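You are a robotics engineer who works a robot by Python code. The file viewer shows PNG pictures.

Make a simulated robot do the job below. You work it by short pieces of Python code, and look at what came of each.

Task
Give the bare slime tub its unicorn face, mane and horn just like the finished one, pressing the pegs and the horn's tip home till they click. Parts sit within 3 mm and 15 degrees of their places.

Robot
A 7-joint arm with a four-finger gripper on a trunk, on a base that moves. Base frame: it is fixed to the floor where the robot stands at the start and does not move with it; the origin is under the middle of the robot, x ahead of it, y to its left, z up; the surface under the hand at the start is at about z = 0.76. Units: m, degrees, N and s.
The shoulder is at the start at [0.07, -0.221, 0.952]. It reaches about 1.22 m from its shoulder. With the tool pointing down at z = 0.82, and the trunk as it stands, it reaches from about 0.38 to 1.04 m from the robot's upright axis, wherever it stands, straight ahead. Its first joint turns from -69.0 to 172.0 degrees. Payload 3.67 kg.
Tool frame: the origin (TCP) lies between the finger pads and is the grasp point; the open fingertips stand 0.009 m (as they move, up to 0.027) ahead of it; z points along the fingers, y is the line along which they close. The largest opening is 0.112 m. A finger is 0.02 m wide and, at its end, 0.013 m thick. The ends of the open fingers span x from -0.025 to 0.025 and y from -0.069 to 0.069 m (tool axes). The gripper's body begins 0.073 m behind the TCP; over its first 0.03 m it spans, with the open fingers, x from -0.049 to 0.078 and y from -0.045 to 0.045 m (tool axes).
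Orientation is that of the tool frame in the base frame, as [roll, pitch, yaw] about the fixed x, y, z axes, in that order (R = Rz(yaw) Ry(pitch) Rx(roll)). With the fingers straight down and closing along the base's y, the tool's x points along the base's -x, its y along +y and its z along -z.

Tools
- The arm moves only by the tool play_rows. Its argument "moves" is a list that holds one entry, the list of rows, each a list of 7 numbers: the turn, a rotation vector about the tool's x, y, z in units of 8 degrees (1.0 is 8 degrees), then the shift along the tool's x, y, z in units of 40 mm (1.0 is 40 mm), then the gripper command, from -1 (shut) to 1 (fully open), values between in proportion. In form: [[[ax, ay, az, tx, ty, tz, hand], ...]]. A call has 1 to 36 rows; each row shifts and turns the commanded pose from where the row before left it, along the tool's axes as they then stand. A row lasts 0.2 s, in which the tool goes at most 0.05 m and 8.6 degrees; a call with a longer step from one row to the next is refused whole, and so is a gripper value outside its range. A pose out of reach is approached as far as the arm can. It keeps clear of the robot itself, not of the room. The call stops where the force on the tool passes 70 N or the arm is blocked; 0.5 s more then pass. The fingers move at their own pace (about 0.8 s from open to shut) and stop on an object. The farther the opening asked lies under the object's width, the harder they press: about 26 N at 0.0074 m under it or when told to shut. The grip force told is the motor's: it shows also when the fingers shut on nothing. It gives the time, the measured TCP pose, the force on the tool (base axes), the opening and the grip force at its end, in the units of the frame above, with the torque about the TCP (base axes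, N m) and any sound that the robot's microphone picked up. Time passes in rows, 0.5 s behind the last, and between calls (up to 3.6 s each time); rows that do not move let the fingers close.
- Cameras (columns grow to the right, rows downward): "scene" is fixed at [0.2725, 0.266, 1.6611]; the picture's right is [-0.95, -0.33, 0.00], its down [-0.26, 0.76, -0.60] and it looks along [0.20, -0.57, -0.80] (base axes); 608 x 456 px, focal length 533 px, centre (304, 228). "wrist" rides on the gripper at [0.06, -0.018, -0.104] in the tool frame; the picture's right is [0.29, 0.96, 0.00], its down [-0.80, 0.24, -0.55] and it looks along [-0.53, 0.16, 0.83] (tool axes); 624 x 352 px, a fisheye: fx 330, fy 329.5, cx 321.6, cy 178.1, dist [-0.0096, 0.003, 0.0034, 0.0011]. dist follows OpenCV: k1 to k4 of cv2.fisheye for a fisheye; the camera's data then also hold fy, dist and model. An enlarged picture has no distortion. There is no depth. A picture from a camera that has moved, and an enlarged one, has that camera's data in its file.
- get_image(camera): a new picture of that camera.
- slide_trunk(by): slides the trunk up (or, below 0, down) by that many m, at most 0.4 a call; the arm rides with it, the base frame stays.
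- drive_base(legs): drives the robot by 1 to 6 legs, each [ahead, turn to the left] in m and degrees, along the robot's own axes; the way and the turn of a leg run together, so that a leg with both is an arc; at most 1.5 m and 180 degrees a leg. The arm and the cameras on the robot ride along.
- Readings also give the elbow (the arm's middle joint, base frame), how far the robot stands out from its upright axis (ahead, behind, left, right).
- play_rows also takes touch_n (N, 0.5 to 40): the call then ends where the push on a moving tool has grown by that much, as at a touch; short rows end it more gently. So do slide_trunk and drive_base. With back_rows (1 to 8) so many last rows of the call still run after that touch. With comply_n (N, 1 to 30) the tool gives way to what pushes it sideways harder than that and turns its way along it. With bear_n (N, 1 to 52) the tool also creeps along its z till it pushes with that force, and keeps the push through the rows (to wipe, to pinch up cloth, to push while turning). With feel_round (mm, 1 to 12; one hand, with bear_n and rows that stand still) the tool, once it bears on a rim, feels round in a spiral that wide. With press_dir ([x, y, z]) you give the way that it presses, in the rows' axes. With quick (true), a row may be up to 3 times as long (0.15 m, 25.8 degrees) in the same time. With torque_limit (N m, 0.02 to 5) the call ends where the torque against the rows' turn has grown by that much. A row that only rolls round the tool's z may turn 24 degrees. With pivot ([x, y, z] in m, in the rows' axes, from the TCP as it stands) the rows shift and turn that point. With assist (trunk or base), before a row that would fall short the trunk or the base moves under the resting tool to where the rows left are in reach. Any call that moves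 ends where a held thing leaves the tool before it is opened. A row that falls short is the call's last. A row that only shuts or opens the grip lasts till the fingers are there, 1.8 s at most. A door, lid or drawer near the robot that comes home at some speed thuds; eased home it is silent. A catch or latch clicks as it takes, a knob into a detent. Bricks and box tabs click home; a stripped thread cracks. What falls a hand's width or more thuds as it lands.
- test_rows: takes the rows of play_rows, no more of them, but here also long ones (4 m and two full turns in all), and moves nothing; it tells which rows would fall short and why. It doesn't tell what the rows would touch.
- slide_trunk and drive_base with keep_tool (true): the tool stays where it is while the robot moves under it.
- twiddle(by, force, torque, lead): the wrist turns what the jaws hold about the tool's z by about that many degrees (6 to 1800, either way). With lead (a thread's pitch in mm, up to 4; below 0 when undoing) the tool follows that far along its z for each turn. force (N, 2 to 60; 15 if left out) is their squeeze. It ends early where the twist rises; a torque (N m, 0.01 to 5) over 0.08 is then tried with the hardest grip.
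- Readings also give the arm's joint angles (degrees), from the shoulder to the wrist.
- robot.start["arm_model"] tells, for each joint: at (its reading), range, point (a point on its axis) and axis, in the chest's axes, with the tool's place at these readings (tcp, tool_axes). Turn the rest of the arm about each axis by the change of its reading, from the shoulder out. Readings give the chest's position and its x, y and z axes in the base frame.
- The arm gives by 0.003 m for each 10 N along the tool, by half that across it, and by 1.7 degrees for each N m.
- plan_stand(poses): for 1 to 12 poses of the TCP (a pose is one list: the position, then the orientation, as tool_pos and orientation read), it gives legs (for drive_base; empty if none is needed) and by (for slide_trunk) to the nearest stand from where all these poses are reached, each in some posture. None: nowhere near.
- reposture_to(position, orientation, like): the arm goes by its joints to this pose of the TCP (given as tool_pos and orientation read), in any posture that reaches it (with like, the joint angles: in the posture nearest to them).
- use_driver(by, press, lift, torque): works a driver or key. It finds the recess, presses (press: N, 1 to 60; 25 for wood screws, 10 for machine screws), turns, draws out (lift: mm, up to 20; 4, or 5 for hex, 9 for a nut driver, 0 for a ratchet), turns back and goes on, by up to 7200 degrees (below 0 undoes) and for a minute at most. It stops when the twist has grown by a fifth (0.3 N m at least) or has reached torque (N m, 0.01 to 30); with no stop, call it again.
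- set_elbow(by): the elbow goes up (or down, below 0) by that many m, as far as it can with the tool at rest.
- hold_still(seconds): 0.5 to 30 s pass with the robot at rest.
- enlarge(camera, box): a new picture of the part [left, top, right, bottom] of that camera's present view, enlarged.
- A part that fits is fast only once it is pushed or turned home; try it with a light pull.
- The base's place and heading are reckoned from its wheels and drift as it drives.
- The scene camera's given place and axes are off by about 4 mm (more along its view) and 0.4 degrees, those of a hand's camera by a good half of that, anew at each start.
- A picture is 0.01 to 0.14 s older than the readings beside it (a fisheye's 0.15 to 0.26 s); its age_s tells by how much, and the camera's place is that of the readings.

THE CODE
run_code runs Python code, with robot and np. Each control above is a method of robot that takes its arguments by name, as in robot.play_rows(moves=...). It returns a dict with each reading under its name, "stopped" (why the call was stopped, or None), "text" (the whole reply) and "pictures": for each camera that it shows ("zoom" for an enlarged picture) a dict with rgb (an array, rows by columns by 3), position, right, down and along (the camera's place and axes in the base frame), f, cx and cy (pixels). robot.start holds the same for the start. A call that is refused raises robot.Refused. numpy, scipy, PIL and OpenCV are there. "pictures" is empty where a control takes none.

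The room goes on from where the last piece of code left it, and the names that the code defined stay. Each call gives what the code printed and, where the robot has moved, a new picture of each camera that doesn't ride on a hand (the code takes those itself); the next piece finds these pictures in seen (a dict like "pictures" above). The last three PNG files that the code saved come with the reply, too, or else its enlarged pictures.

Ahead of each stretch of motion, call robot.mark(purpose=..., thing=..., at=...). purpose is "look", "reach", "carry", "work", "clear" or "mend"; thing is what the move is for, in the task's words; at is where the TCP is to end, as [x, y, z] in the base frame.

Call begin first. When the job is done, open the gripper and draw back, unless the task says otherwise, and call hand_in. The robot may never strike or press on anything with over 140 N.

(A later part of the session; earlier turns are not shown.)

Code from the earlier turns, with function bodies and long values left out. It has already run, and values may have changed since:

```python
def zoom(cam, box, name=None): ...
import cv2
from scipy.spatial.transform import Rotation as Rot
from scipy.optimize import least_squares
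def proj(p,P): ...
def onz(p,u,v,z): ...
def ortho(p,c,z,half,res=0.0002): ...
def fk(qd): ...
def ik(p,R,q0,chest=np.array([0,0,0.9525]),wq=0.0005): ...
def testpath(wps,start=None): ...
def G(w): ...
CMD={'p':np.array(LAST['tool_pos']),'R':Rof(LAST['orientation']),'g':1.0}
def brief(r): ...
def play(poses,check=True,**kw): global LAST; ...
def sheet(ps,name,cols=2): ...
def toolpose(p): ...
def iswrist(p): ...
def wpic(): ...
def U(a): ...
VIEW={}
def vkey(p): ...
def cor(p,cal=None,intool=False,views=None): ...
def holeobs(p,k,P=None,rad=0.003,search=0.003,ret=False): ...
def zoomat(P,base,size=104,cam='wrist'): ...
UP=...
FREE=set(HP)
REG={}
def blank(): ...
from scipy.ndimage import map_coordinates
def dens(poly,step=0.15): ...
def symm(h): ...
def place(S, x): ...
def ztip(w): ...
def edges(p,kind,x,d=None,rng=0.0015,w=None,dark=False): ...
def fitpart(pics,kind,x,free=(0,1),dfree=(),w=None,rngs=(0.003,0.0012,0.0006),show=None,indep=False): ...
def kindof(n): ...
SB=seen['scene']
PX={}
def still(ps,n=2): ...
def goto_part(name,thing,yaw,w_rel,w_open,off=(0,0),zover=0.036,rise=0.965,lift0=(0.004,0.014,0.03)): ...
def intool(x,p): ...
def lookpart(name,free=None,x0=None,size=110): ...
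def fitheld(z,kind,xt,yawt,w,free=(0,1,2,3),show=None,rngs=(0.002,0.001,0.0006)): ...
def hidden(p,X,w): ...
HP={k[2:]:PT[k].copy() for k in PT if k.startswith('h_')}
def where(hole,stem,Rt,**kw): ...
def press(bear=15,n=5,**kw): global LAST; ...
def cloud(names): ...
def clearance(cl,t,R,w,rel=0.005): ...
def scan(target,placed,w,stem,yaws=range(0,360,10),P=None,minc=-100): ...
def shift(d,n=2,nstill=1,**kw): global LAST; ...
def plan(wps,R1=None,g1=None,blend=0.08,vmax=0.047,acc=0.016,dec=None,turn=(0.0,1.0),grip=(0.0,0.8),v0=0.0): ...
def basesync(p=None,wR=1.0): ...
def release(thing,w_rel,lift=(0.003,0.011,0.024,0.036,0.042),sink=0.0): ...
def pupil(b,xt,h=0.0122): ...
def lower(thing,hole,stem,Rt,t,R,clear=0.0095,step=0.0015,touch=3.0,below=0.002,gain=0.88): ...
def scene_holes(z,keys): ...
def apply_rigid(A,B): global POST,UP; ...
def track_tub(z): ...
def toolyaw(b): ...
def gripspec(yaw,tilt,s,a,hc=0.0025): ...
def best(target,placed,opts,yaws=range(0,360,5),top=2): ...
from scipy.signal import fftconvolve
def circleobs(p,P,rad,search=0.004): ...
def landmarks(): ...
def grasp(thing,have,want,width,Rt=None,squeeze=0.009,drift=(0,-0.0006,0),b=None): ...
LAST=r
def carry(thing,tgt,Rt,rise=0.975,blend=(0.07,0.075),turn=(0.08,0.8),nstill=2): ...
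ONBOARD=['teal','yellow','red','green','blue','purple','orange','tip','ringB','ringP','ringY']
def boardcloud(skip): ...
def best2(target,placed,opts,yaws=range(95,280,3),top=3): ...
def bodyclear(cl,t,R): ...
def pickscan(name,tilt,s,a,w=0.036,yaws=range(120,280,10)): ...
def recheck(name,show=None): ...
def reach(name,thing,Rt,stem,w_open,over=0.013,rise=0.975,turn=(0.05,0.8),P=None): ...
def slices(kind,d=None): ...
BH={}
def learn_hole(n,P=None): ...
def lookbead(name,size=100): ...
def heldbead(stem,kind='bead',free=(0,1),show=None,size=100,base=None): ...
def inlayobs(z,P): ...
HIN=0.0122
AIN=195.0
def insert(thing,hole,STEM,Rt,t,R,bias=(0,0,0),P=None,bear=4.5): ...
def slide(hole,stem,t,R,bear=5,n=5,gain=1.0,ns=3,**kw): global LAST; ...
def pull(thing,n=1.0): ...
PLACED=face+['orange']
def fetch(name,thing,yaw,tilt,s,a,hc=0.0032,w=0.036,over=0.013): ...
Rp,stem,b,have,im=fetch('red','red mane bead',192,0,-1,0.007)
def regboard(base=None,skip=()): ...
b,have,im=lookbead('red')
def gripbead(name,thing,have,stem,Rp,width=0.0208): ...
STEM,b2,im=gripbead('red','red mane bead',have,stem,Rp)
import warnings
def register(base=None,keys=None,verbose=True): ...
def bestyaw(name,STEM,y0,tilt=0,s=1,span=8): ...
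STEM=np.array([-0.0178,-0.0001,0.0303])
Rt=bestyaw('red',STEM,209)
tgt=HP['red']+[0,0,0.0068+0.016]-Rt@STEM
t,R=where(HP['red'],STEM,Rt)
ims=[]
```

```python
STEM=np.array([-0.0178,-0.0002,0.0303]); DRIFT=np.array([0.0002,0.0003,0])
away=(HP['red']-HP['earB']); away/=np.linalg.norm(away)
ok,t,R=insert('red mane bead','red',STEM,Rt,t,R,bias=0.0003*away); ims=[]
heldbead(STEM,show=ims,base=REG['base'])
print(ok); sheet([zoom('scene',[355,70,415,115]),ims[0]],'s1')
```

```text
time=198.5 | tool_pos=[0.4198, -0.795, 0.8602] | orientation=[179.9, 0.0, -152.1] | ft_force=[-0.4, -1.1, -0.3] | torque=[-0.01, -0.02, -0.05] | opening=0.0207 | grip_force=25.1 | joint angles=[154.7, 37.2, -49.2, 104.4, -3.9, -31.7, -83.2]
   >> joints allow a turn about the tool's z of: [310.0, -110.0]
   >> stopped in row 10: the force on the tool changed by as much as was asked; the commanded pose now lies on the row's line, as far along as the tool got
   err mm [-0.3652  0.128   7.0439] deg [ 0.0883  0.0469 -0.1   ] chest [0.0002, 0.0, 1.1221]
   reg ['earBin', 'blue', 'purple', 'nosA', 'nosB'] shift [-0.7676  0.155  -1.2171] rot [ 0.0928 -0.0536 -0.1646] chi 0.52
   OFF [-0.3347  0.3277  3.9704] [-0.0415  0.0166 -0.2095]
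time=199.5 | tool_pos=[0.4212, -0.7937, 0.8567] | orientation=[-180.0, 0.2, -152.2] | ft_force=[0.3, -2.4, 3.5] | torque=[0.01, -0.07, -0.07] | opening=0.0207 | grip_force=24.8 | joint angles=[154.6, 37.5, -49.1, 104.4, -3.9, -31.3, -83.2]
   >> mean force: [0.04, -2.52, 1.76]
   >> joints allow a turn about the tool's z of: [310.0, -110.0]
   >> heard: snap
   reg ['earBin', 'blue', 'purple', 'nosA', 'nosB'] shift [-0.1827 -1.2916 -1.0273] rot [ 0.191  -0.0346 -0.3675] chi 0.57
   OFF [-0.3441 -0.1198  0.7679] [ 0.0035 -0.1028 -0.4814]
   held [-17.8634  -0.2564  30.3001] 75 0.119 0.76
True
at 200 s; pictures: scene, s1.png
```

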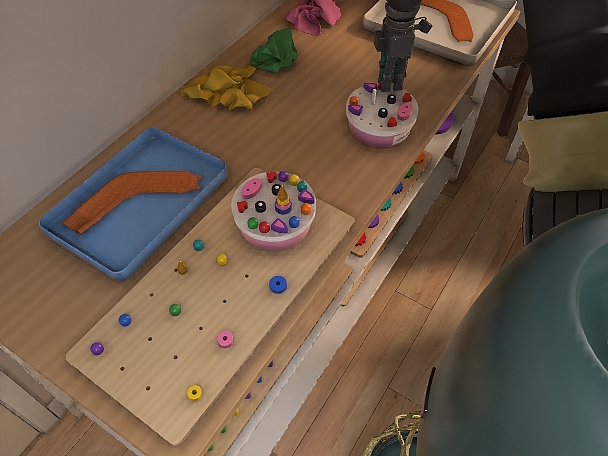

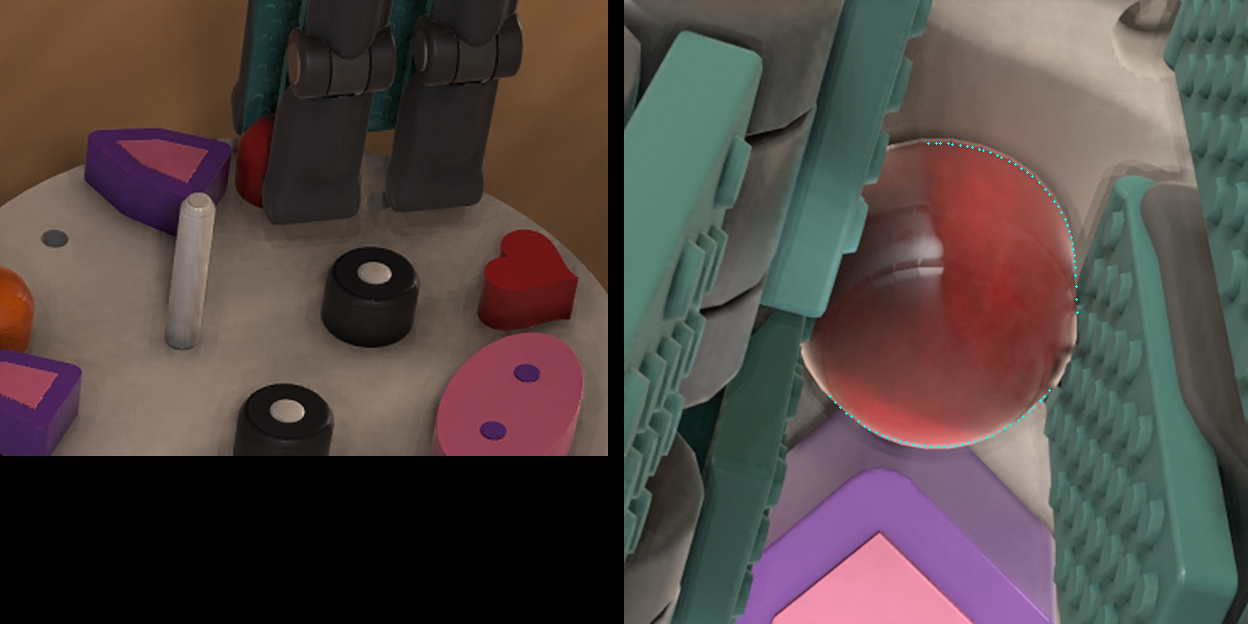

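```python
def finish(name,thing,w_rel=0.0255):
    global PLACED
    ok=pull(thing); assert ok
    FREE.discard(name); PLACED=PLACED+[name]
    release(thing,w_rel,sink=0.0002)
    za=zoom('scene',[340,75,425,139]); track_tub(za); print('hole learnt',learn_hole(name)); return za
def track_tub(z):
    o=scene_holes(z,sorted(FREE)); A=[HP[k] for k in o]; B=list(o.values()); names=list(o)
    for k,(P,rad) in landmarks().items():
        h=circleobs(z,P,rad,0.004)
        if abs(h[2]-rad*1e3)<0.25 and h[3]<0.13: A.append(P); B.append(h[1]); names.append(k)
    for e in ('earA','earB'):
        P=HP[e]+0.00097*U(UP)+[0,0,HIN]; h=inlayobs(z,P)
        if h and abs(h[2]/200-1)<0.06 and np.linalg.norm(h[1]-P)<0.004: A.append(P); B.append(h[1]); names.append(e+'in')
    print('   seen',names)
    if len(A)>=3: apply_rigid(np.array(A),np.array(B))
za=finish('red','red mane bead')
Rp,stem,b,have,im=fetch('green','green mane bead',210,0,-1,0.006)
sheet([za,im],'s1')
```

```text
time=200.2 | tool_pos=[0.4213, -0.7939, 0.8567] | orientation=[179.8, 0.1, -152.1] | ft_force=[-0.3, 2.2, -1.9] | torque=[0.05, -0.03, 0.02] | opening=0.0207 | grip_force=24.7 | joint angles=[154.5, 37.5, -49.0, 104.3, -3.9, -31.6, -83.2]
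   >> mean force: [-0.41, 1.21, -0.13]
   >> joints allow a turn about the tool's z of: [310.0, -110.0]
time=200.9 | tool_pos=[0.4213, -0.7938, 0.8567] | orientation=[179.9, 0.1, -152.1] | ft_force=[0.6, 0.1, -0.5] | torque=[0.02, -0.01, 0.0] | opening=0.0207 | grip_force=24.9 | joint angles=[154.5, 37.5, -49.1, 104.4, -3.9, -31.4, -83.2]
   >> mean force: [0.62, -0.35, -0.78]
   >> joints allow a turn about the tool's z of: [310.0, -110.0]
time=202.9 | tool_pos=[0.4191, -0.7927, 0.8982] | orientation=[-179.9, 0.0, -151.7] | ft_force=[0.5, -0.2, -0.7] | torque=[0.0, -0.02, 0.03] | opening=0.0256 | grip_force=0.1 | joint angles=[157.8, 34.7, -50.6, 104.7, -4.2, -34.9, -83.3]
   >> joints allow a turn about the tool's z of: [310.0, -110.0]
   err mm [-1.7117  1.5129 -1.1359] deg [-0.148  -0.0144  0.3859] chest [0.0002, 0.0001, 1.1221]
   seen ['blue', 'green', 'purple', 'teal', 'yellow', 'pupA', 'pupB', 'nosA', 'nosB', 'earAin', 'earBin']
   tub moved [0.0042 1.1143 0.    ] 0.31 resid 0.2588520506150854 UP -8.058574357491924
hole learnt True
   recheck green [-0.03 -0.  ] 0.061 0.95
   room (np.float64(46.9), 'ringP') (43.1, 'tip')
time=208.8 | tool_pos=[0.6374, -0.1069, 0.8117] | orientation=[179.7, 0.2, -150.0] | ft_force=[-0.1, -0.3, 0.5] | torque=[0.02, 0.02, 0.01] | opening=0.0358 | grip_force=0.1 | joint angles=[137.6, -13.2, 4.7, 117.0, 19.5, -20.4, -36.0]
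   >> mean force: [-0.14, 0.15, -0.01]
   >> joints allow a turn about the tool's z of: [10.0, -210.0]
   err mm [ 0.1422 -1.4449 -2.7   ] deg [ 0.3598 -0.0232  0.0005] chest [0.0002, 0.0006, 1.1226]
   board ['snout', 'green*', 'ringP*', 'ringY*'] shift [ 0.728   2.9568 -1.6869] rot [ 0.0456 -0.0304 -0.0229] chi 0.54
   green [0.0493 0.0369] 139 0.088 0.87 in tool [-17.907    0.3614  39.9438]
at 209 s; pictures: scene, s1.png
```

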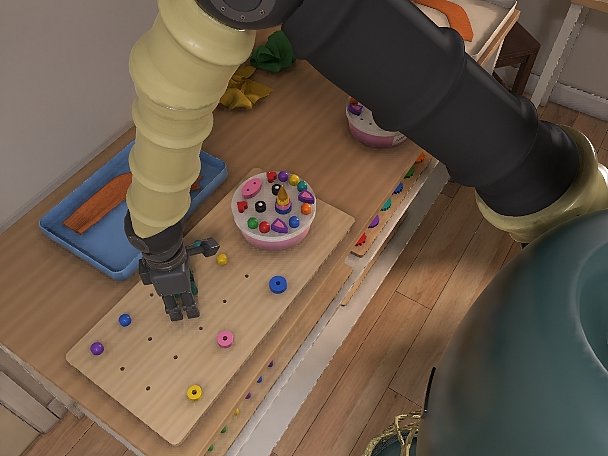

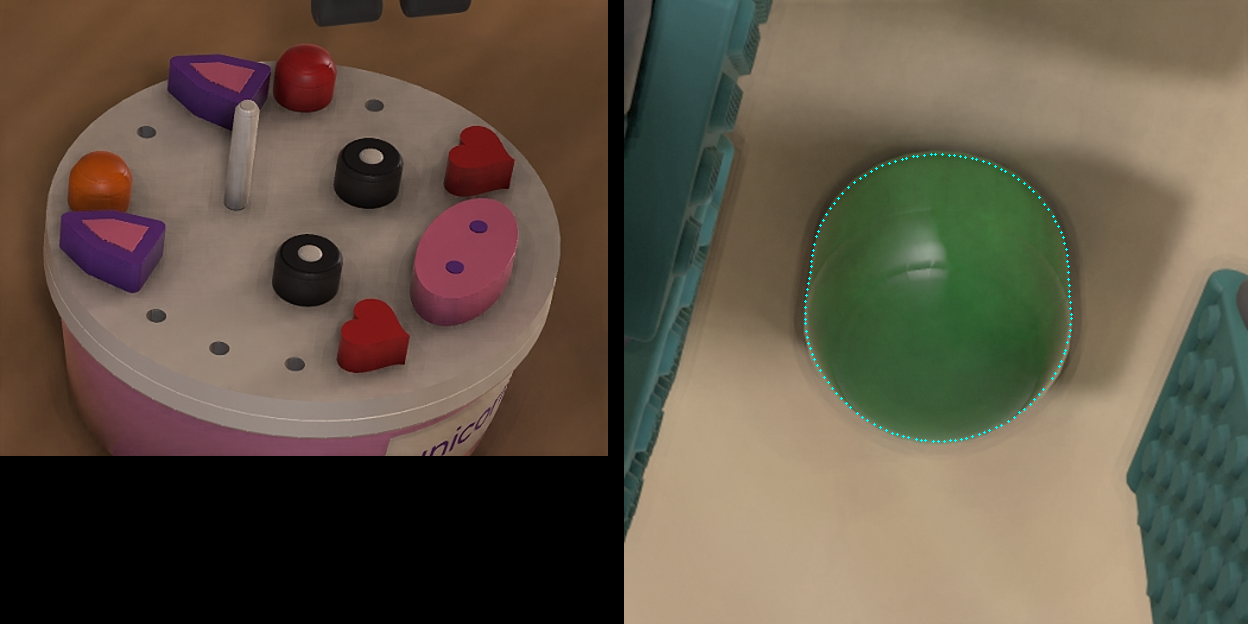

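```python
LAST=robot.hold_still(seconds=0.5); brief(LAST)
b,have,im=lookbead('green')
STEM,b2,im=gripbead('green','green mane bead',have,stem,Rp)
sheet([b2,im],'s1')
```

```text
time=209.3 | tool_pos=[0.637, -0.1057, 0.8113] | orientation=[179.7, 0.1, -150.0] | ft_force=[0.4, -0.1, 0.4] | torque=[-0.02, 0.02, -0.01] | opening=0.0358 | grip_force=0.1 | joint angles=[137.6, -13.2, 4.7, 117.0, 19.5, -20.4, -35.9]
   >> mean force: [-0.05, -0.02, -0.02]
   board ['snout', 'green*', 'ringP*'] shift [ 1.0448 -0.2219 -0.6343] rot [ 0.0068 -0.0049  0.0287] chi 0.35
   green [-0.0444  0.0353] 138 0.066 0.88 in tool [-18.2968   0.9076  39.5159]
time=211.2 | tool_pos=[0.6354, -0.1076, 0.8032] | orientation=[-180.0, -0.2, -149.8] | ft_force=[-0.3, 1.0, 0.6] | torque=[0.0, 0.03, -0.02] | opening=0.021 | grip_force=25.9 | joint angles=[136.7, -13.3, 4.6, 116.9, 19.4, -19.7, -35.8]
   >> mean force: [-0.12, 0.19, -0.05]
   >> joints allow a turn about the tool's z of: [10.0, -210.0]
   err mm [-0.6495 -2.4266  1.1774] deg [-0.1003  0.173   0.2   ] chest [0.0004, -0.0001, 1.1232]
   board ['snout', 'orange', 'ringP*'] shift [-0.1692 -0.0794 -0.4834] rot [ 0.02   -0.0119 -0.0062] chi 0.26
   board says [-19.5964   0.8538  31.0913]
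   held [-19.9245  -0.1171  31.09  ] 75 0.108 0.87
at 211 s; pictures: scene, s1.png
```

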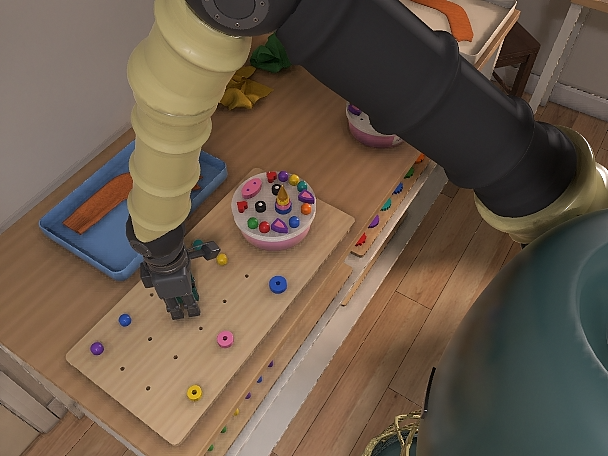

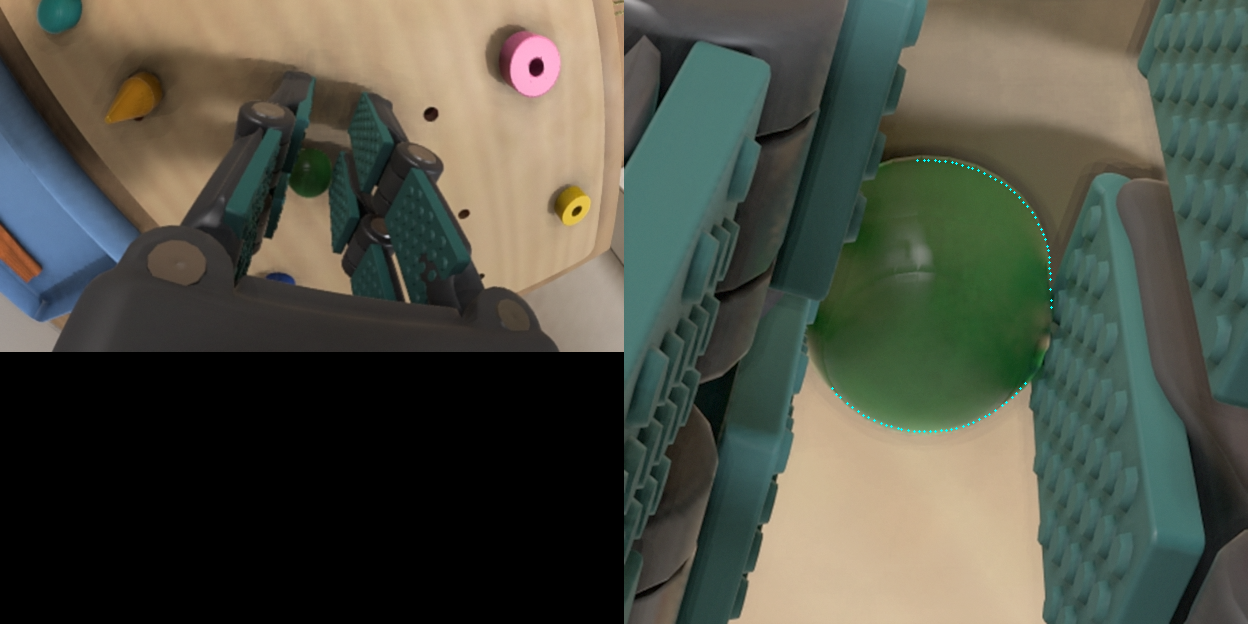

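```python
STEM=np.array([-0.0198,-0.0001,0.0311]); Rt=bestyaw('green',STEM,212)
tgt=HP['green']+[0,0,0.0068+0.016]-Rt@STEM
r=carry('green mane bead',tgt,Rt)
t,R=where(HP['green'],STEM,Rt); ims=[]
xt=heldbead(STEM,show=ims,base=REG['base'])
sheet([REG['base'],ims[0]],'s1')
assert np.linalg.norm(xt-STEM)<0.0007 and len(REG['obs'])>=3
ok,t,R=insert('green mane bead','green',STEM,Rt,t,R); print(ok)
sheet([zoom('scene',[355,70,415,115]),REG['base']],'s2')
```

```text
place yaw 214.0 clearance 5.6
time=217.1 | tool_pos=[0.3952, -0.7974, 0.8791] | orientation=[-179.9, 0.0, -146.2] | ft_force=[0.1, 1.3, -0.6] | torque=[0.0, 0.0, 0.02] | opening=0.021 | grip_force=25.2 | joint angles=[156.2, 35.1, -53.0, 106.1, 0.7, -32.3, -94.8]
   >> mean force: [0.08, 0.09, -0.27]
   >> joints allow a turn about the tool's z of: [320.0, -100.0]
   err mm [-0.1976  0.7653  0.5939] deg [-0.083  -0.0558 -0.2   ] chest [0.0002, -0.0019, 1.1204]
   reg ['nosA', 'nosB'] shift [ 0.3967 -0.6443 -1.1114] rot [-0.0057 -0.0014 -0.1417] chi 0.34
   OFF [ 0.1824  0.6633 21.8117] [-0.009  -0.0703 -0.3777]
   held [-19.9931  -0.1314  31.1002] 73 0.107 0.93
Traceback (most recent call last):
  File "code83", line 8, in <module>
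    assert np.linalg.norm(xt-STEM)<0.0007 and len(REG['obs'])>=3
           ^^^^^^^^^^^^^^^^^^^^^^^^^^^^^^^^^^^^^^^^^^^^^^^^^^^^^
AssertionError
at 217 s; pictures: scene, s1.png
```

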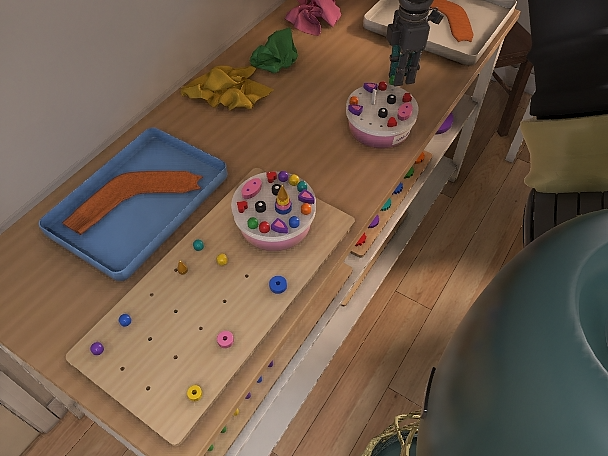

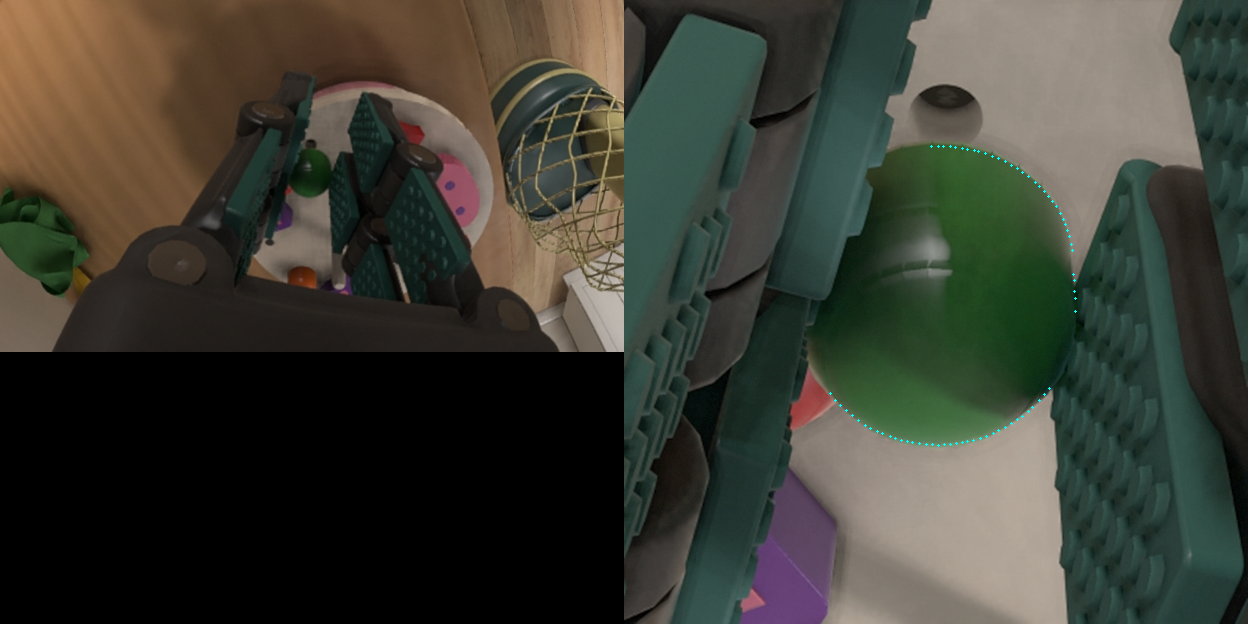

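```python
def circleobs2(p,P,rad,search=0.003):
    """like circleobs, with the radius fixed, for partly hidden rims"""
    pc=cor(p); res=0.00006; half=rad*1.5+search
    o=ortho(pc,P,P[2],half,res).astype(np.float32); n=o.shape[0]
    o=np.log(cv2.GaussianBlur(o.mean(2),(0,0),1.8)+12)
    gx=cv2.Sobel(o,cv2.CV_32F,1,0); gy=cv2.Sobel(o,cv2.CV_32F,0,1); g=np.hypot(gx,gy); k=np.minimum(g,0.08)/(g+1e-6); gx*=k; gy*=k
    r=rad/res; m=int(r+6); Y,X=np.mgrid[-m:m+1,-m:m+1]; D=np.hypot(X,Y)+1e-6; K=np.exp(-0.5*((D-r)/2.0)**2)
    sc=fftconvolve(gx,(K*X/D)[::-1,::-1],'same')+fftconvolve(gy,(K*Y/D)[::-1,::-1],'same'); Y,X=np.mgrid[:n,:n]; sc[np.hypot(X-n/2,Y-n/2)>search/res]=-1e9
    cy,cx=np.unravel_index(sc.argmax(),sc.shape); c=np.array([cx,cy],float)
    th=np.linspace(0,2*np.pi,72,endpoint=False); rr=np.arange(r-7,r+7,0.25)
    for it in range(2):
        Xs=c[0]+np.cos(th)[:,None]*rr; Ys=c[1]+np.sin(th)[:,None]*rr
        pr=np.exp(map_coordinates(o,[Ys,Xs],order=1,mode='nearest')); gg=np.gradient(cv2.GaussianBlur(pr,(9,1),3),axis=1); j=gg.argmax(1); I=np.arange(72)
        pts=np.stack([Xs[I,j],Ys[I,j]],1); good=(j>2)&(j<len(rr)-3)&(gg.max(1)>0.12)
        if good.sum()<20: return None
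        s=least_squares(lambda x:np.hypot(pts[good,0]-x[0],pts[good,1]-x[1])-r,c,loss='cauchy',f_scale=1.0); c=s.x
    Q=np.array([P[0]+(c[0]-n/2)*res,P[1]-(c[1]-n/2)*res,P[2]])
    return tuple(proj(pc,Q)),Q,np.sum(np.abs(s.fun)<1.6)/72
_holeobs=holeobs
def holeobs(p,k,P=None,rad=0.003,search=0.003):
    h=_holeobs(p,k,P,rad,search)
    if h and abs(h[2]-3.25)<0.2 and h[3]<0.07: return h
    if not iswrist(p): return h
    h2=circleobs2(p,HP[k],0.00325,0.004)
    if h2 and h2[2]>0.55: return h2[0],h2[1],3.25,0.05
    return None
t,R=where(HP['green'],STEM,Rt)
for k,z,uv,P,sg in REG['obs']: print(k,((onz(cor(z),*uv,P[2])-P)*1e3).round(2))
blank()
```

```text
reg ['blue', 'green', 'nosA', 'nosB'] shift [ 0.5555 -0.4731 -1.1634] rot [-0.0215 -0.0297 -0.0327] chi 0.39
   OFF [ 0.3359  0.8574 21.7649] [-0.0247 -0.0986 -0.2688]
blue [-0.01  0.    0.  ]
green [-0.01 -0.02  0.  ]
nosA [-0.06  0.02  0.  ]
nosB [0.07 0.02 0.  ]
at 217 s; pictures: b.png
```

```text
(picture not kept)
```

```python
STEM=np.array([-0.0199,-0.0001,0.0311])
ok,t,R=insert('green mane bead','green',STEM,Rt,t,R); print(ok)
sheet([zoom('scene',[355,70,415,115]),REG['base']],'s2')
```

```text
time=219.7 | tool_pos=[0.3947, -0.7988, 0.8588] | orientation=[180.0, 0.3, -145.9] | ft_force=[0.9, 1.4, 0.0] | torque=[0.01, 0.0, 0.04] | opening=0.021 | grip_force=26.0 | joint angles=[155.2, 36.9, -52.3, 105.7, 0.2, -30.8, -95.1]
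   >> joints allow a turn about the tool's z of: [320.0, -100.0]
   err mm [-0.6147 -0.5788  4.8439] deg [ 0.168  -0.2486  0.1   ] chest [0.0003, -0.002, 1.1204]
   reg ['blue', 'nosB'] shift [0.2535 0.0042 0.8433] rot [ 0.0166 -0.0313  0.0208] chi 0.14
   OFF [ 0.0492 -0.4348  3.7685] [ 0.0099 -0.1939  0.235 ]
time=220.7 | tool_pos=[0.3945, -0.7984, 0.8563] | orientation=[180.0, 0.3, -145.9] | ft_force=[-0.5, 2.4, 6.8] | torque=[0.07, -0.09, 0.02] | opening=0.021 | grip_force=26.2 | joint angles=[155.1, 37.1, -52.2, 105.7, 0.2, -30.6, -95.1]
   >> mean force: [1.1, 1.22, 4.11]
   >> joints allow a turn about the tool's z of: [320.0, -100.0]
   >> heard: snap
   reg ['blue', 'nosB'] shift [ 1.6393 -0.5607 -1.1867] rot [-0.0079 -0.0374  0.2244] chi 0.14
   OFF [-0.0521 -0.083   0.3464] [-0.0164 -0.2133  0.5155]
True
at 221 s; pictures: scene, s2.png
```

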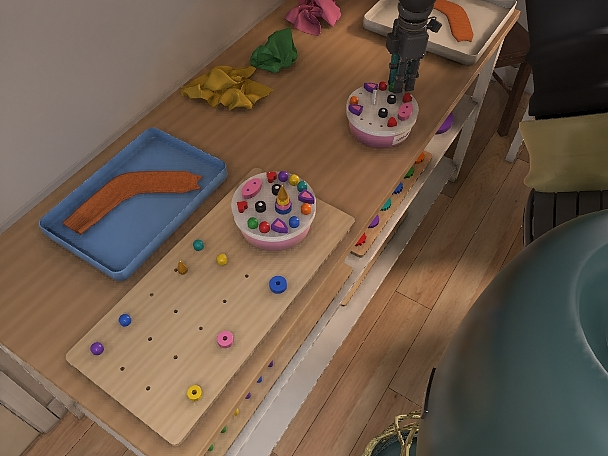

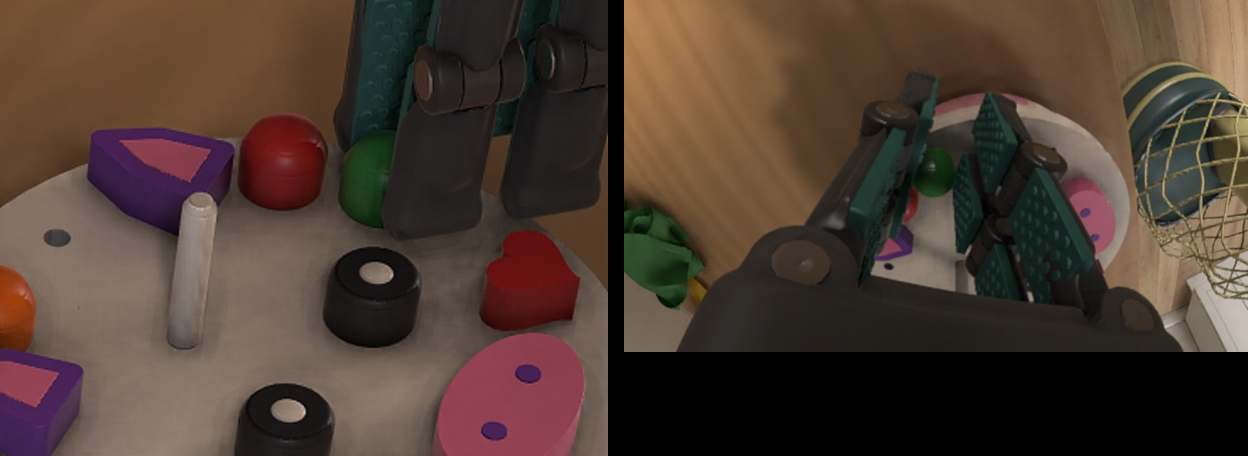

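```python
za=finish('green','green mane bead')
print('table far edge',onz(cor(SB),0,235,0.758),onz(cor(SB),280,2,0.758))
best2('blue',PLACED,[(30,-1,0.002),(35,-1,0.002)],yaws=range(215,275,2))
pickscan('blue',33,-1,0.002,yaws=range(150,270,15))
basesync(wR=0.5); p0=CMD['p'].copy(); R0=CMD['R'].copy()
for yp in (180,200,220,239):
    Rp,stem=gripspec(yp,33,-1,0.002,0.0027); Rq,_=gripspec(239,33,-1,0.002,0.0027)
    a_=PX['blue'][:3]-Rp@stem; b_=HP['blue']-Rq@stem
    w=[([p0[0],p0[1],0.975],R0),([a_[0],a_[1],0.975],Rp),(a_,Rp),([a_[0],a_[1],0.975],Rp),([b_[0],b_[1],0.975],Rq),(b_,Rq),([b_[0],b_[1],0.975],Rq)]
    q,e=ik(a_,Rp,np.array([135,-13,5,110,15,-30,-30.]),np.array([0,0,1.122]))
    print(yp,testpath(w),q.round(0),fk(q)[2][5]+[0,0,1.122])
sheet([za],'s1',1)
```

```text
time=221.4 | tool_pos=[0.3945, -0.7984, 0.8564] | orientation=[180.0, 0.2, -145.9] | ft_force=[-1.5, 2.2, 2.4] | torque=[0.01, -0.03, 0.03] | opening=0.021 | grip_force=25.3 | joint angles=[155.1, 37.0, -52.2, 105.7, 0.1, -30.7, -95.0]
   >> mean force: [-0.69, 2.15, 1.69]
   >> joints allow a turn about the tool's z of: [320.0, -100.0]
time=222.1 | tool_pos=[0.3947, -0.7987, 0.8564] | orientation=[-180.0, 0.1, -145.7] | ft_force=[0.0, 1.7, -3.1] | torque=[-0.04, 0.02, 0.03] | opening=0.021 | grip_force=26.4 | joint angles=[155.0, 36.9, -52.2, 105.8, 0.1, -30.7, -95.0]
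   >> mean force: [0.05, 1.74, -2.68]
   >> joints allow a turn about the tool's z of: [320.0, -100.0]
time=224.1 | tool_pos=[0.3927, -0.7982, 0.898] | orientation=[-180.0, 0.2, -145.7] | ft_force=[-0.7, 0.8, 0.4] | torque=[0.01, 0.0, 0.04] | opening=0.0256 | grip_force=0.1 | joint angles=[158.0, 34.0, -53.9, 106.1, -0.2, -34.1, -94.8]
   >> joints allow a turn about the tool's z of: [320.0, -100.0]
   err mm [-1.6812  0.6378 -0.3898] deg [ 0.1146 -0.076   0.0037] chest [0.0001, -0.002, 1.1204]
   seen ['blue', 'purple', 'teal', 'yellow', 'pupA', 'pupB', 'nosA', 'nosB', 'earAin', 'earBin']
   tub moved [-0.2837 -0.8388  0.    ] -0.09 resid 0.2571199443790889 UP -8.148020182462435
hole learnt True
table far edge [ 1.0913 -0.1417  0.758 ] [ 0.8508 -1.1706  0.758 ]
   blue tilt 30 s -1 [(4.5, 'earB', 239), (4.4, 'earB', 237), (4.1, 'earB', 241)]
   blue tilt 35 s -1 [(5.9, 'earB', 239), (5.8, 'earB', 237), (5.5, 'earB', 241)]
blue 150:24.8(purple)/47.9 165:26.0(purple)/39.7 180:24.2(purple)/30.4 195:24.3(purple)/25.0 210:27.3(purple)/26.7 225:33.5(purple)/32.3 240:38.9(purple)/36.7 255:43.7(purple)/38.2
180 every row is in reach [121. -18.  -2.  81.  18. -73.   1.] [ 0.8476 -0.0469  0.996 ]
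200 every row is in reach [121. -22.  -2.  81.  10. -72. -12.] [ 0.8406 -0.0071  0.9959]
220 every row is in reach [122. -23.   1.  82.  -1. -68. -22.] [0.8204 0.0279 0.9959]
239 every row is in reach [124. -23.   5.  86. -13. -63. -30.] [0.7912 0.0529 0.9959]
at 224 s; pictures: scene, s1.png
```

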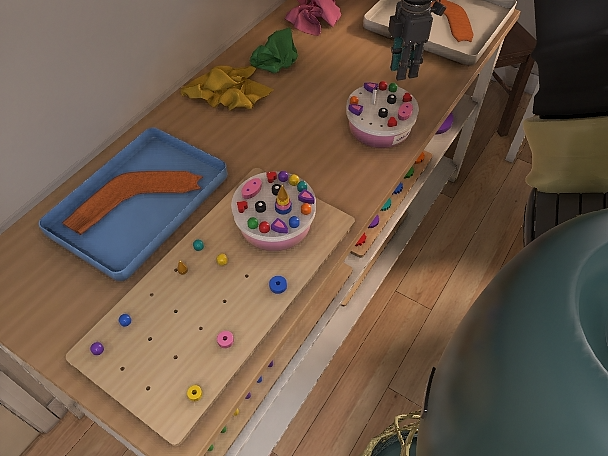

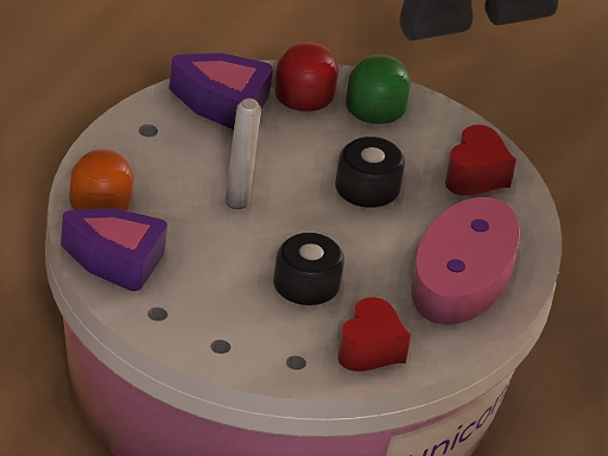

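```python
Rq,sq=gripspec(239,35,-1,0.002,0.0027); print(sq,bodyclear(cloud(PLACED),HP['blue']-Rq@sq,Rq))
Rp,stem,b,have,im=fetch('blue','blue mane bead',220,35,-1,0.002,hc=0.0027,over=0.014)
print(stem*1e3)
sheet([b,im],'s1')
```

```text
[-0.0249 -0.      0.0304] (16.2, 'post')
   recheck blue [-0.04 -0.  ] 0.067 0.94
   room (np.float64(30.0), 'purple') (28.9, 'purple')
time=229.6 | tool_pos=[0.7317, -0.0483, 0.8238] | orientation=[-179.8, -35.2, -140.2] | ft_force=[-0.4, -0.1, -0.1] | torque=[-0.01, -0.03, 0.03] | opening=0.0356 | grip_force=0.1 | joint angles=[120.5, -10.9, 15.9, 80.9, -20.4, -74.7, -8.2]
   >> mean force: [-0.08, 0.1, 0.01]
   >> joints allow a turn about the tool's z of: [60.0, -190.0]
   err mm [ 2.7077  0.4955 -0.5565] deg [-0.2538  0.0485 -0.085 ] chest [-0.0002, 0.0005, 1.1221]
   board ['eye2', 'snout', 'ear2', 'orange', 'green', 'blue*'] shift [ 0.2914 -0.8753 -0.2352] rot [ 0.0033  0.0449 -0.0656] chi 0.19
   blue [ 0.064 -0.019] 140 0.058 0.88 in tool [-30.608    1.7758  42.0249]
[-24.9104  -0.      30.3589]
at 230 s; pictures: scene, s1.png
```

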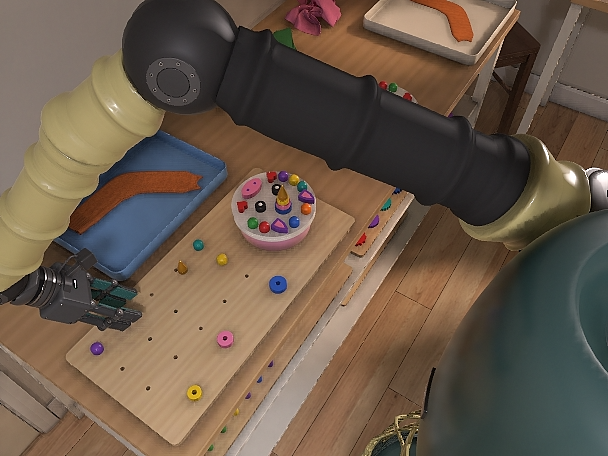

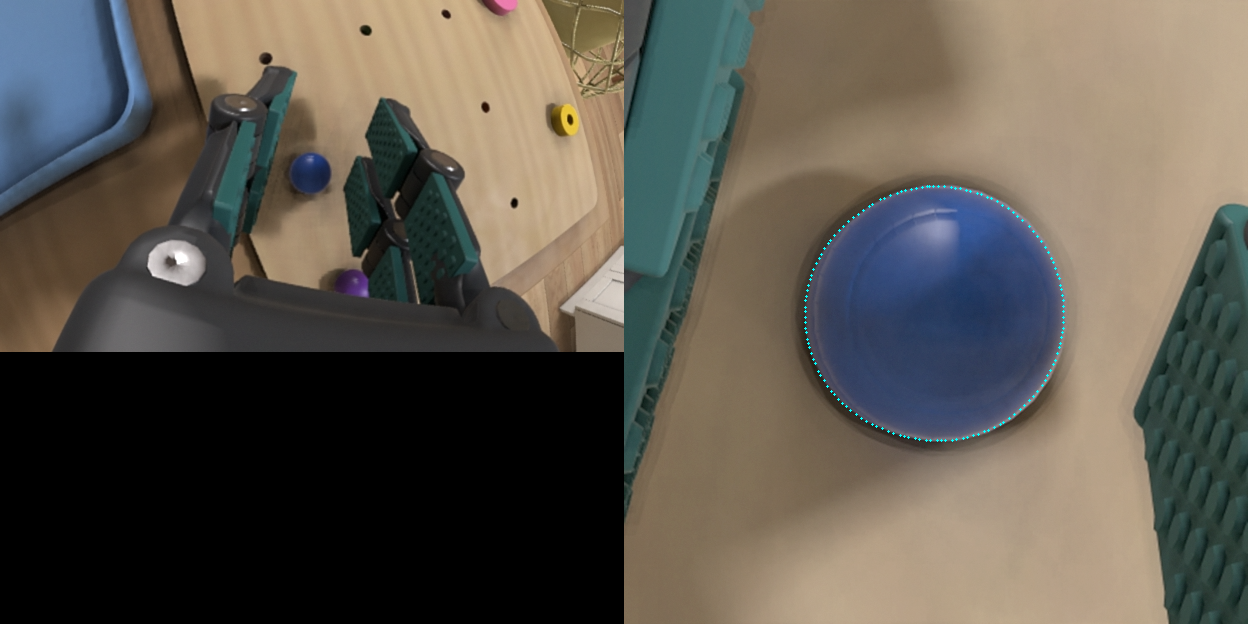

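```python
def settle(thing,have,want,Rt,w):
    basesync(wR=0.7); p=CMD['p'].copy(); R=CMD['R']; tgt=p+R@np.array(have)-Rt@np.array(want); w0=(CMD['g']+1)*0.056
    robot.mark(purpose='reach',thing=thing,at=list(tgt))
    fr=[np.array([0.7,0.7,0.3]),np.array([1,1,0.7]),np.array([1,1,0.93])]+[np.ones(3)]*3
    ws=[w0,w0,(w0+w)/2,w,w,w]
    return play([(p+(tgt-p)*f,Rt,G(w_)) for f,w_ in zip(fr,ws)],check=False)
def corner_state(have,R,s=-1):
    d=R@(np.array([s*0.025,0,0.027])-have); xh=R[:,0]*[1,1,0]; xh/=np.linalg.norm(xh)
    return round(float(s*d@xh*1e3),2),round(float(d[2]*1e3),2)
r=settle('blue mane bead',have,stem+Rp.T@[0,0,-0.0005],Rp,0.028)
b,have,im=lookbead('blue'); print('corner beyond axis, height',corner_state(have,Rp),'want',stem*1e3)
sheet([b,im],'s1')
```

```text
time=231.2 | tool_pos=[0.7277, -0.0496, 0.8115] | orientation=[-179.9, -35.2, -140.2] | ft_force=[0.2, 0.3, 0.8] | torque=[0.02, 0.04, -0.02] | opening=0.0276 | grip_force=0.0 | joint angles=[119.7, -11.0, 15.6, 81.1, -20.5, -73.7, -8.0]
   >> mean force: [0.49, 0.5, 0.3]
   >> joints allow a turn about the tool's z of: [60.0, -190.0]
   err mm [-1.1937 -1.4527  0.2185] deg [-0.1911  0.101  -0.1425] chest [-0.0002, 0.0004, 1.1221]
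   board ['eye2', 'snout', 'ear2', 'orange', 'green', 'blue*'] shift [ 0.9018  0.0296 -0.932 ] rot [ 0.0458 -0.015  -0.1981] chi 0.27
   blue [0.048  0.0148] 140 0.136 0.74 in tool [-25.9248   1.2754  29.935 ]
corner beyond axis, height (0.93, 2.93) want [-24.9104  -0.      30.3589]
at 231 s; pictures: scene, s1.png
```

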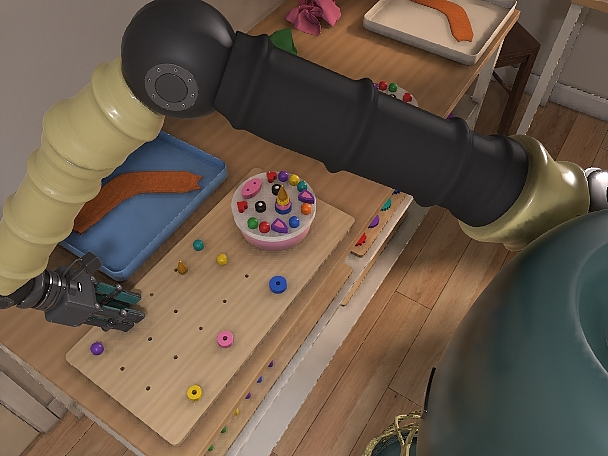

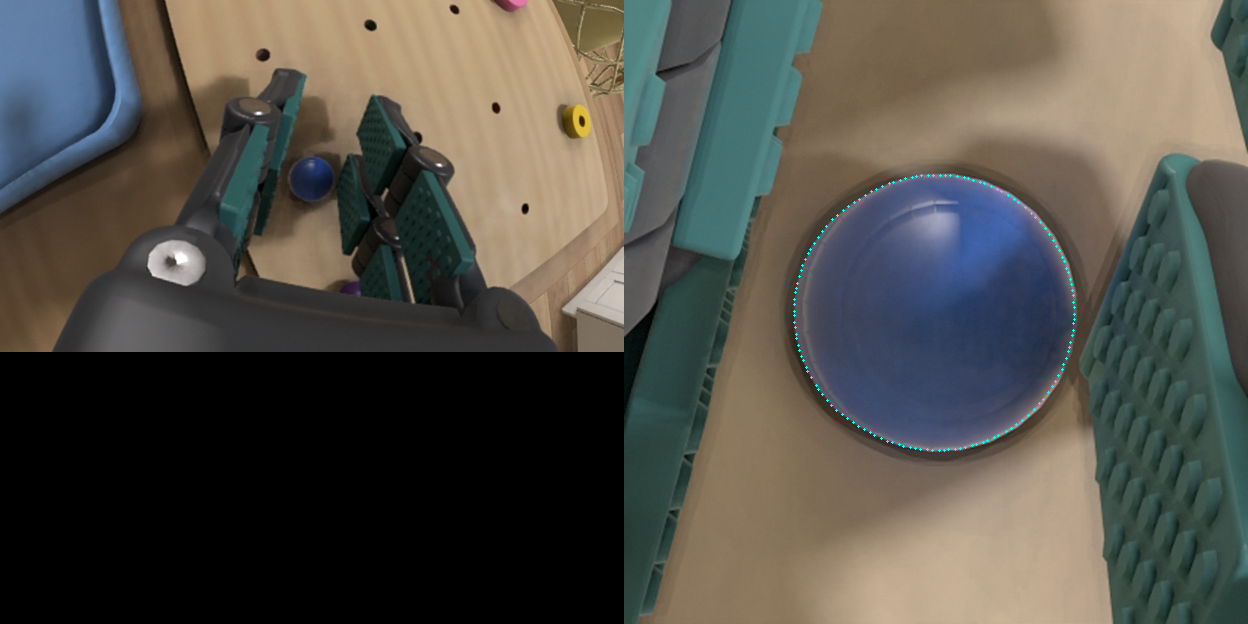

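```python
def close(name,thing,have,want,Rt,width=0.0208):
    basesync(wR=0.3); p=CMD['p'].copy(); R=CMD['R']; tgt=p+R@(np.array(have)-np.array(want)); w0=(CMD['g']+1)*0.056
    robot.mark(purpose='reach',thing=thing,at=list(tgt))
    r=play([(tgt,R,G(w_)) for w_ in (w0,width+0.003,width-0.001,width-0.005,width-0.009,width-0.009)],check=False); ONBOARD.remove(name)
    b2=regboard(); ims=[]; sb=intool(PX[name],b2); print('   board says',sb*1e3)
    xt=heldbead(sb,kind=kindof(name),show=ims,base=b2,size=110)
    return xt,b2,ims[0]
STEM,b2,im=close('blue','blue mane bead',have,stem,Rp); print(corner_state(STEM,Rp))
sheet([b2,im],'s1')
```

```text
time=232.7 | tool_pos=[0.7277, -0.0482, 0.8127] | orientation=[179.9, -35.3, -140.3] | ft_force=[0.6, -0.1, 0.8] | torque=[-0.01, -0.01, -0.01] | opening=0.0206 | grip_force=24.0 | joint angles=[119.8, -11.1, 15.7, 81.2, -20.4, -73.7, -8.0]
   >> mean force: [0.19, -0.07, 0.65]
   >> joints allow a turn about the tool's z of: [60.0, -190.0]
   err mm [-0.2378  0.109   1.4183] deg [-0.0683  0.2554 -0.3366] chest [-0.0002, 0.0004, 1.1221]
   board ['eye2', 'ear2', 'orange', 'green'] shift [ 0.0127  0.2071 -0.604 ] rot [ 0.0418 -0.0046 -0.1003] chi 0.26
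   board says [-26.0193  -0.5594  30.7689]
   held [-25.6177   0.093   31.051 ] 72 0.106 0.92
(1.82, 3.67)
at 233 s; pictures: scene, s1.png
```

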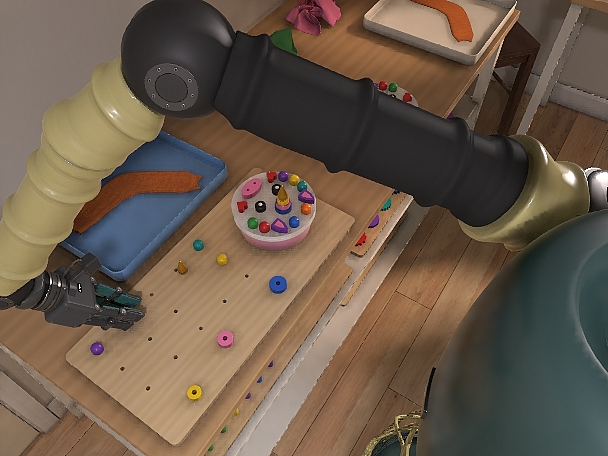

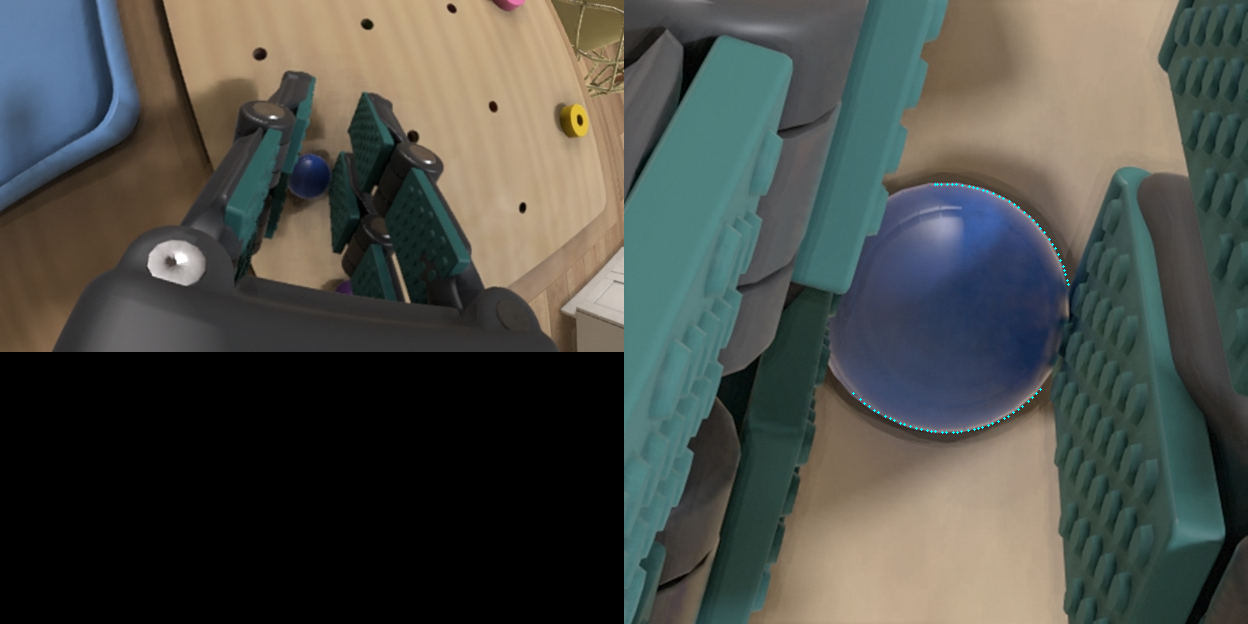

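```python
Rt=bestyaw('blue',STEM,239,35,-1)
tgt=HP['blue']+[0,0,0.0068+0.016]-Rt@STEM
r=carry('blue mane bead',tgt,Rt,rise=0.98)
t,R=where(HP['blue'],STEM,Rt); ims=[]
xt=heldbead(STEM,show=ims,base=REG['base'])
sheet([REG['base'],ims[0]],'s1'); sheet([zoom('scene',[335,60,395,105])],'s2',1)
```

```text
place yaw 238.0 clearance 6.4
time=238.8 | tool_pos=[0.4791, -0.7506, 0.8864] | orientation=[-180.0, -35.0, -122.2] | ft_force=[-0.8, -0.1, 0.2] | torque=[-0.01, -0.03, -0.02] | opening=0.0206 | grip_force=24.1 | joint angles=[149.1, 32.7, -29.3, 109.3, -70.1, -46.6, -41.3]
   >> mean force: [0.13, 0.21, -0.51]
   >> joints allow a turn about the tool's z of: [320.0, -130.0]
   err mm [-0.6694  1.5062 -1.1353] deg [-0.  -0.  -0.2] chest [0.0002, -0.0, 1.1205]
   reg ['earBin', 'pupB', 'nosA', 'nosB', 'heartB*', 'green*'] shift [-0.2082 -0.9627 -1.0933] rot [0.0097 0.0293 0.0321] chi 0.49
   OFF [ 1.1919  1.3326 20.1979] [-0.0524  0.0021 -0.0751]
   held [-25.6078  -0.0281  31.058 ] 63 0.027 0.98
at 239 s; pictures: scene, s1.png, s2.png
```

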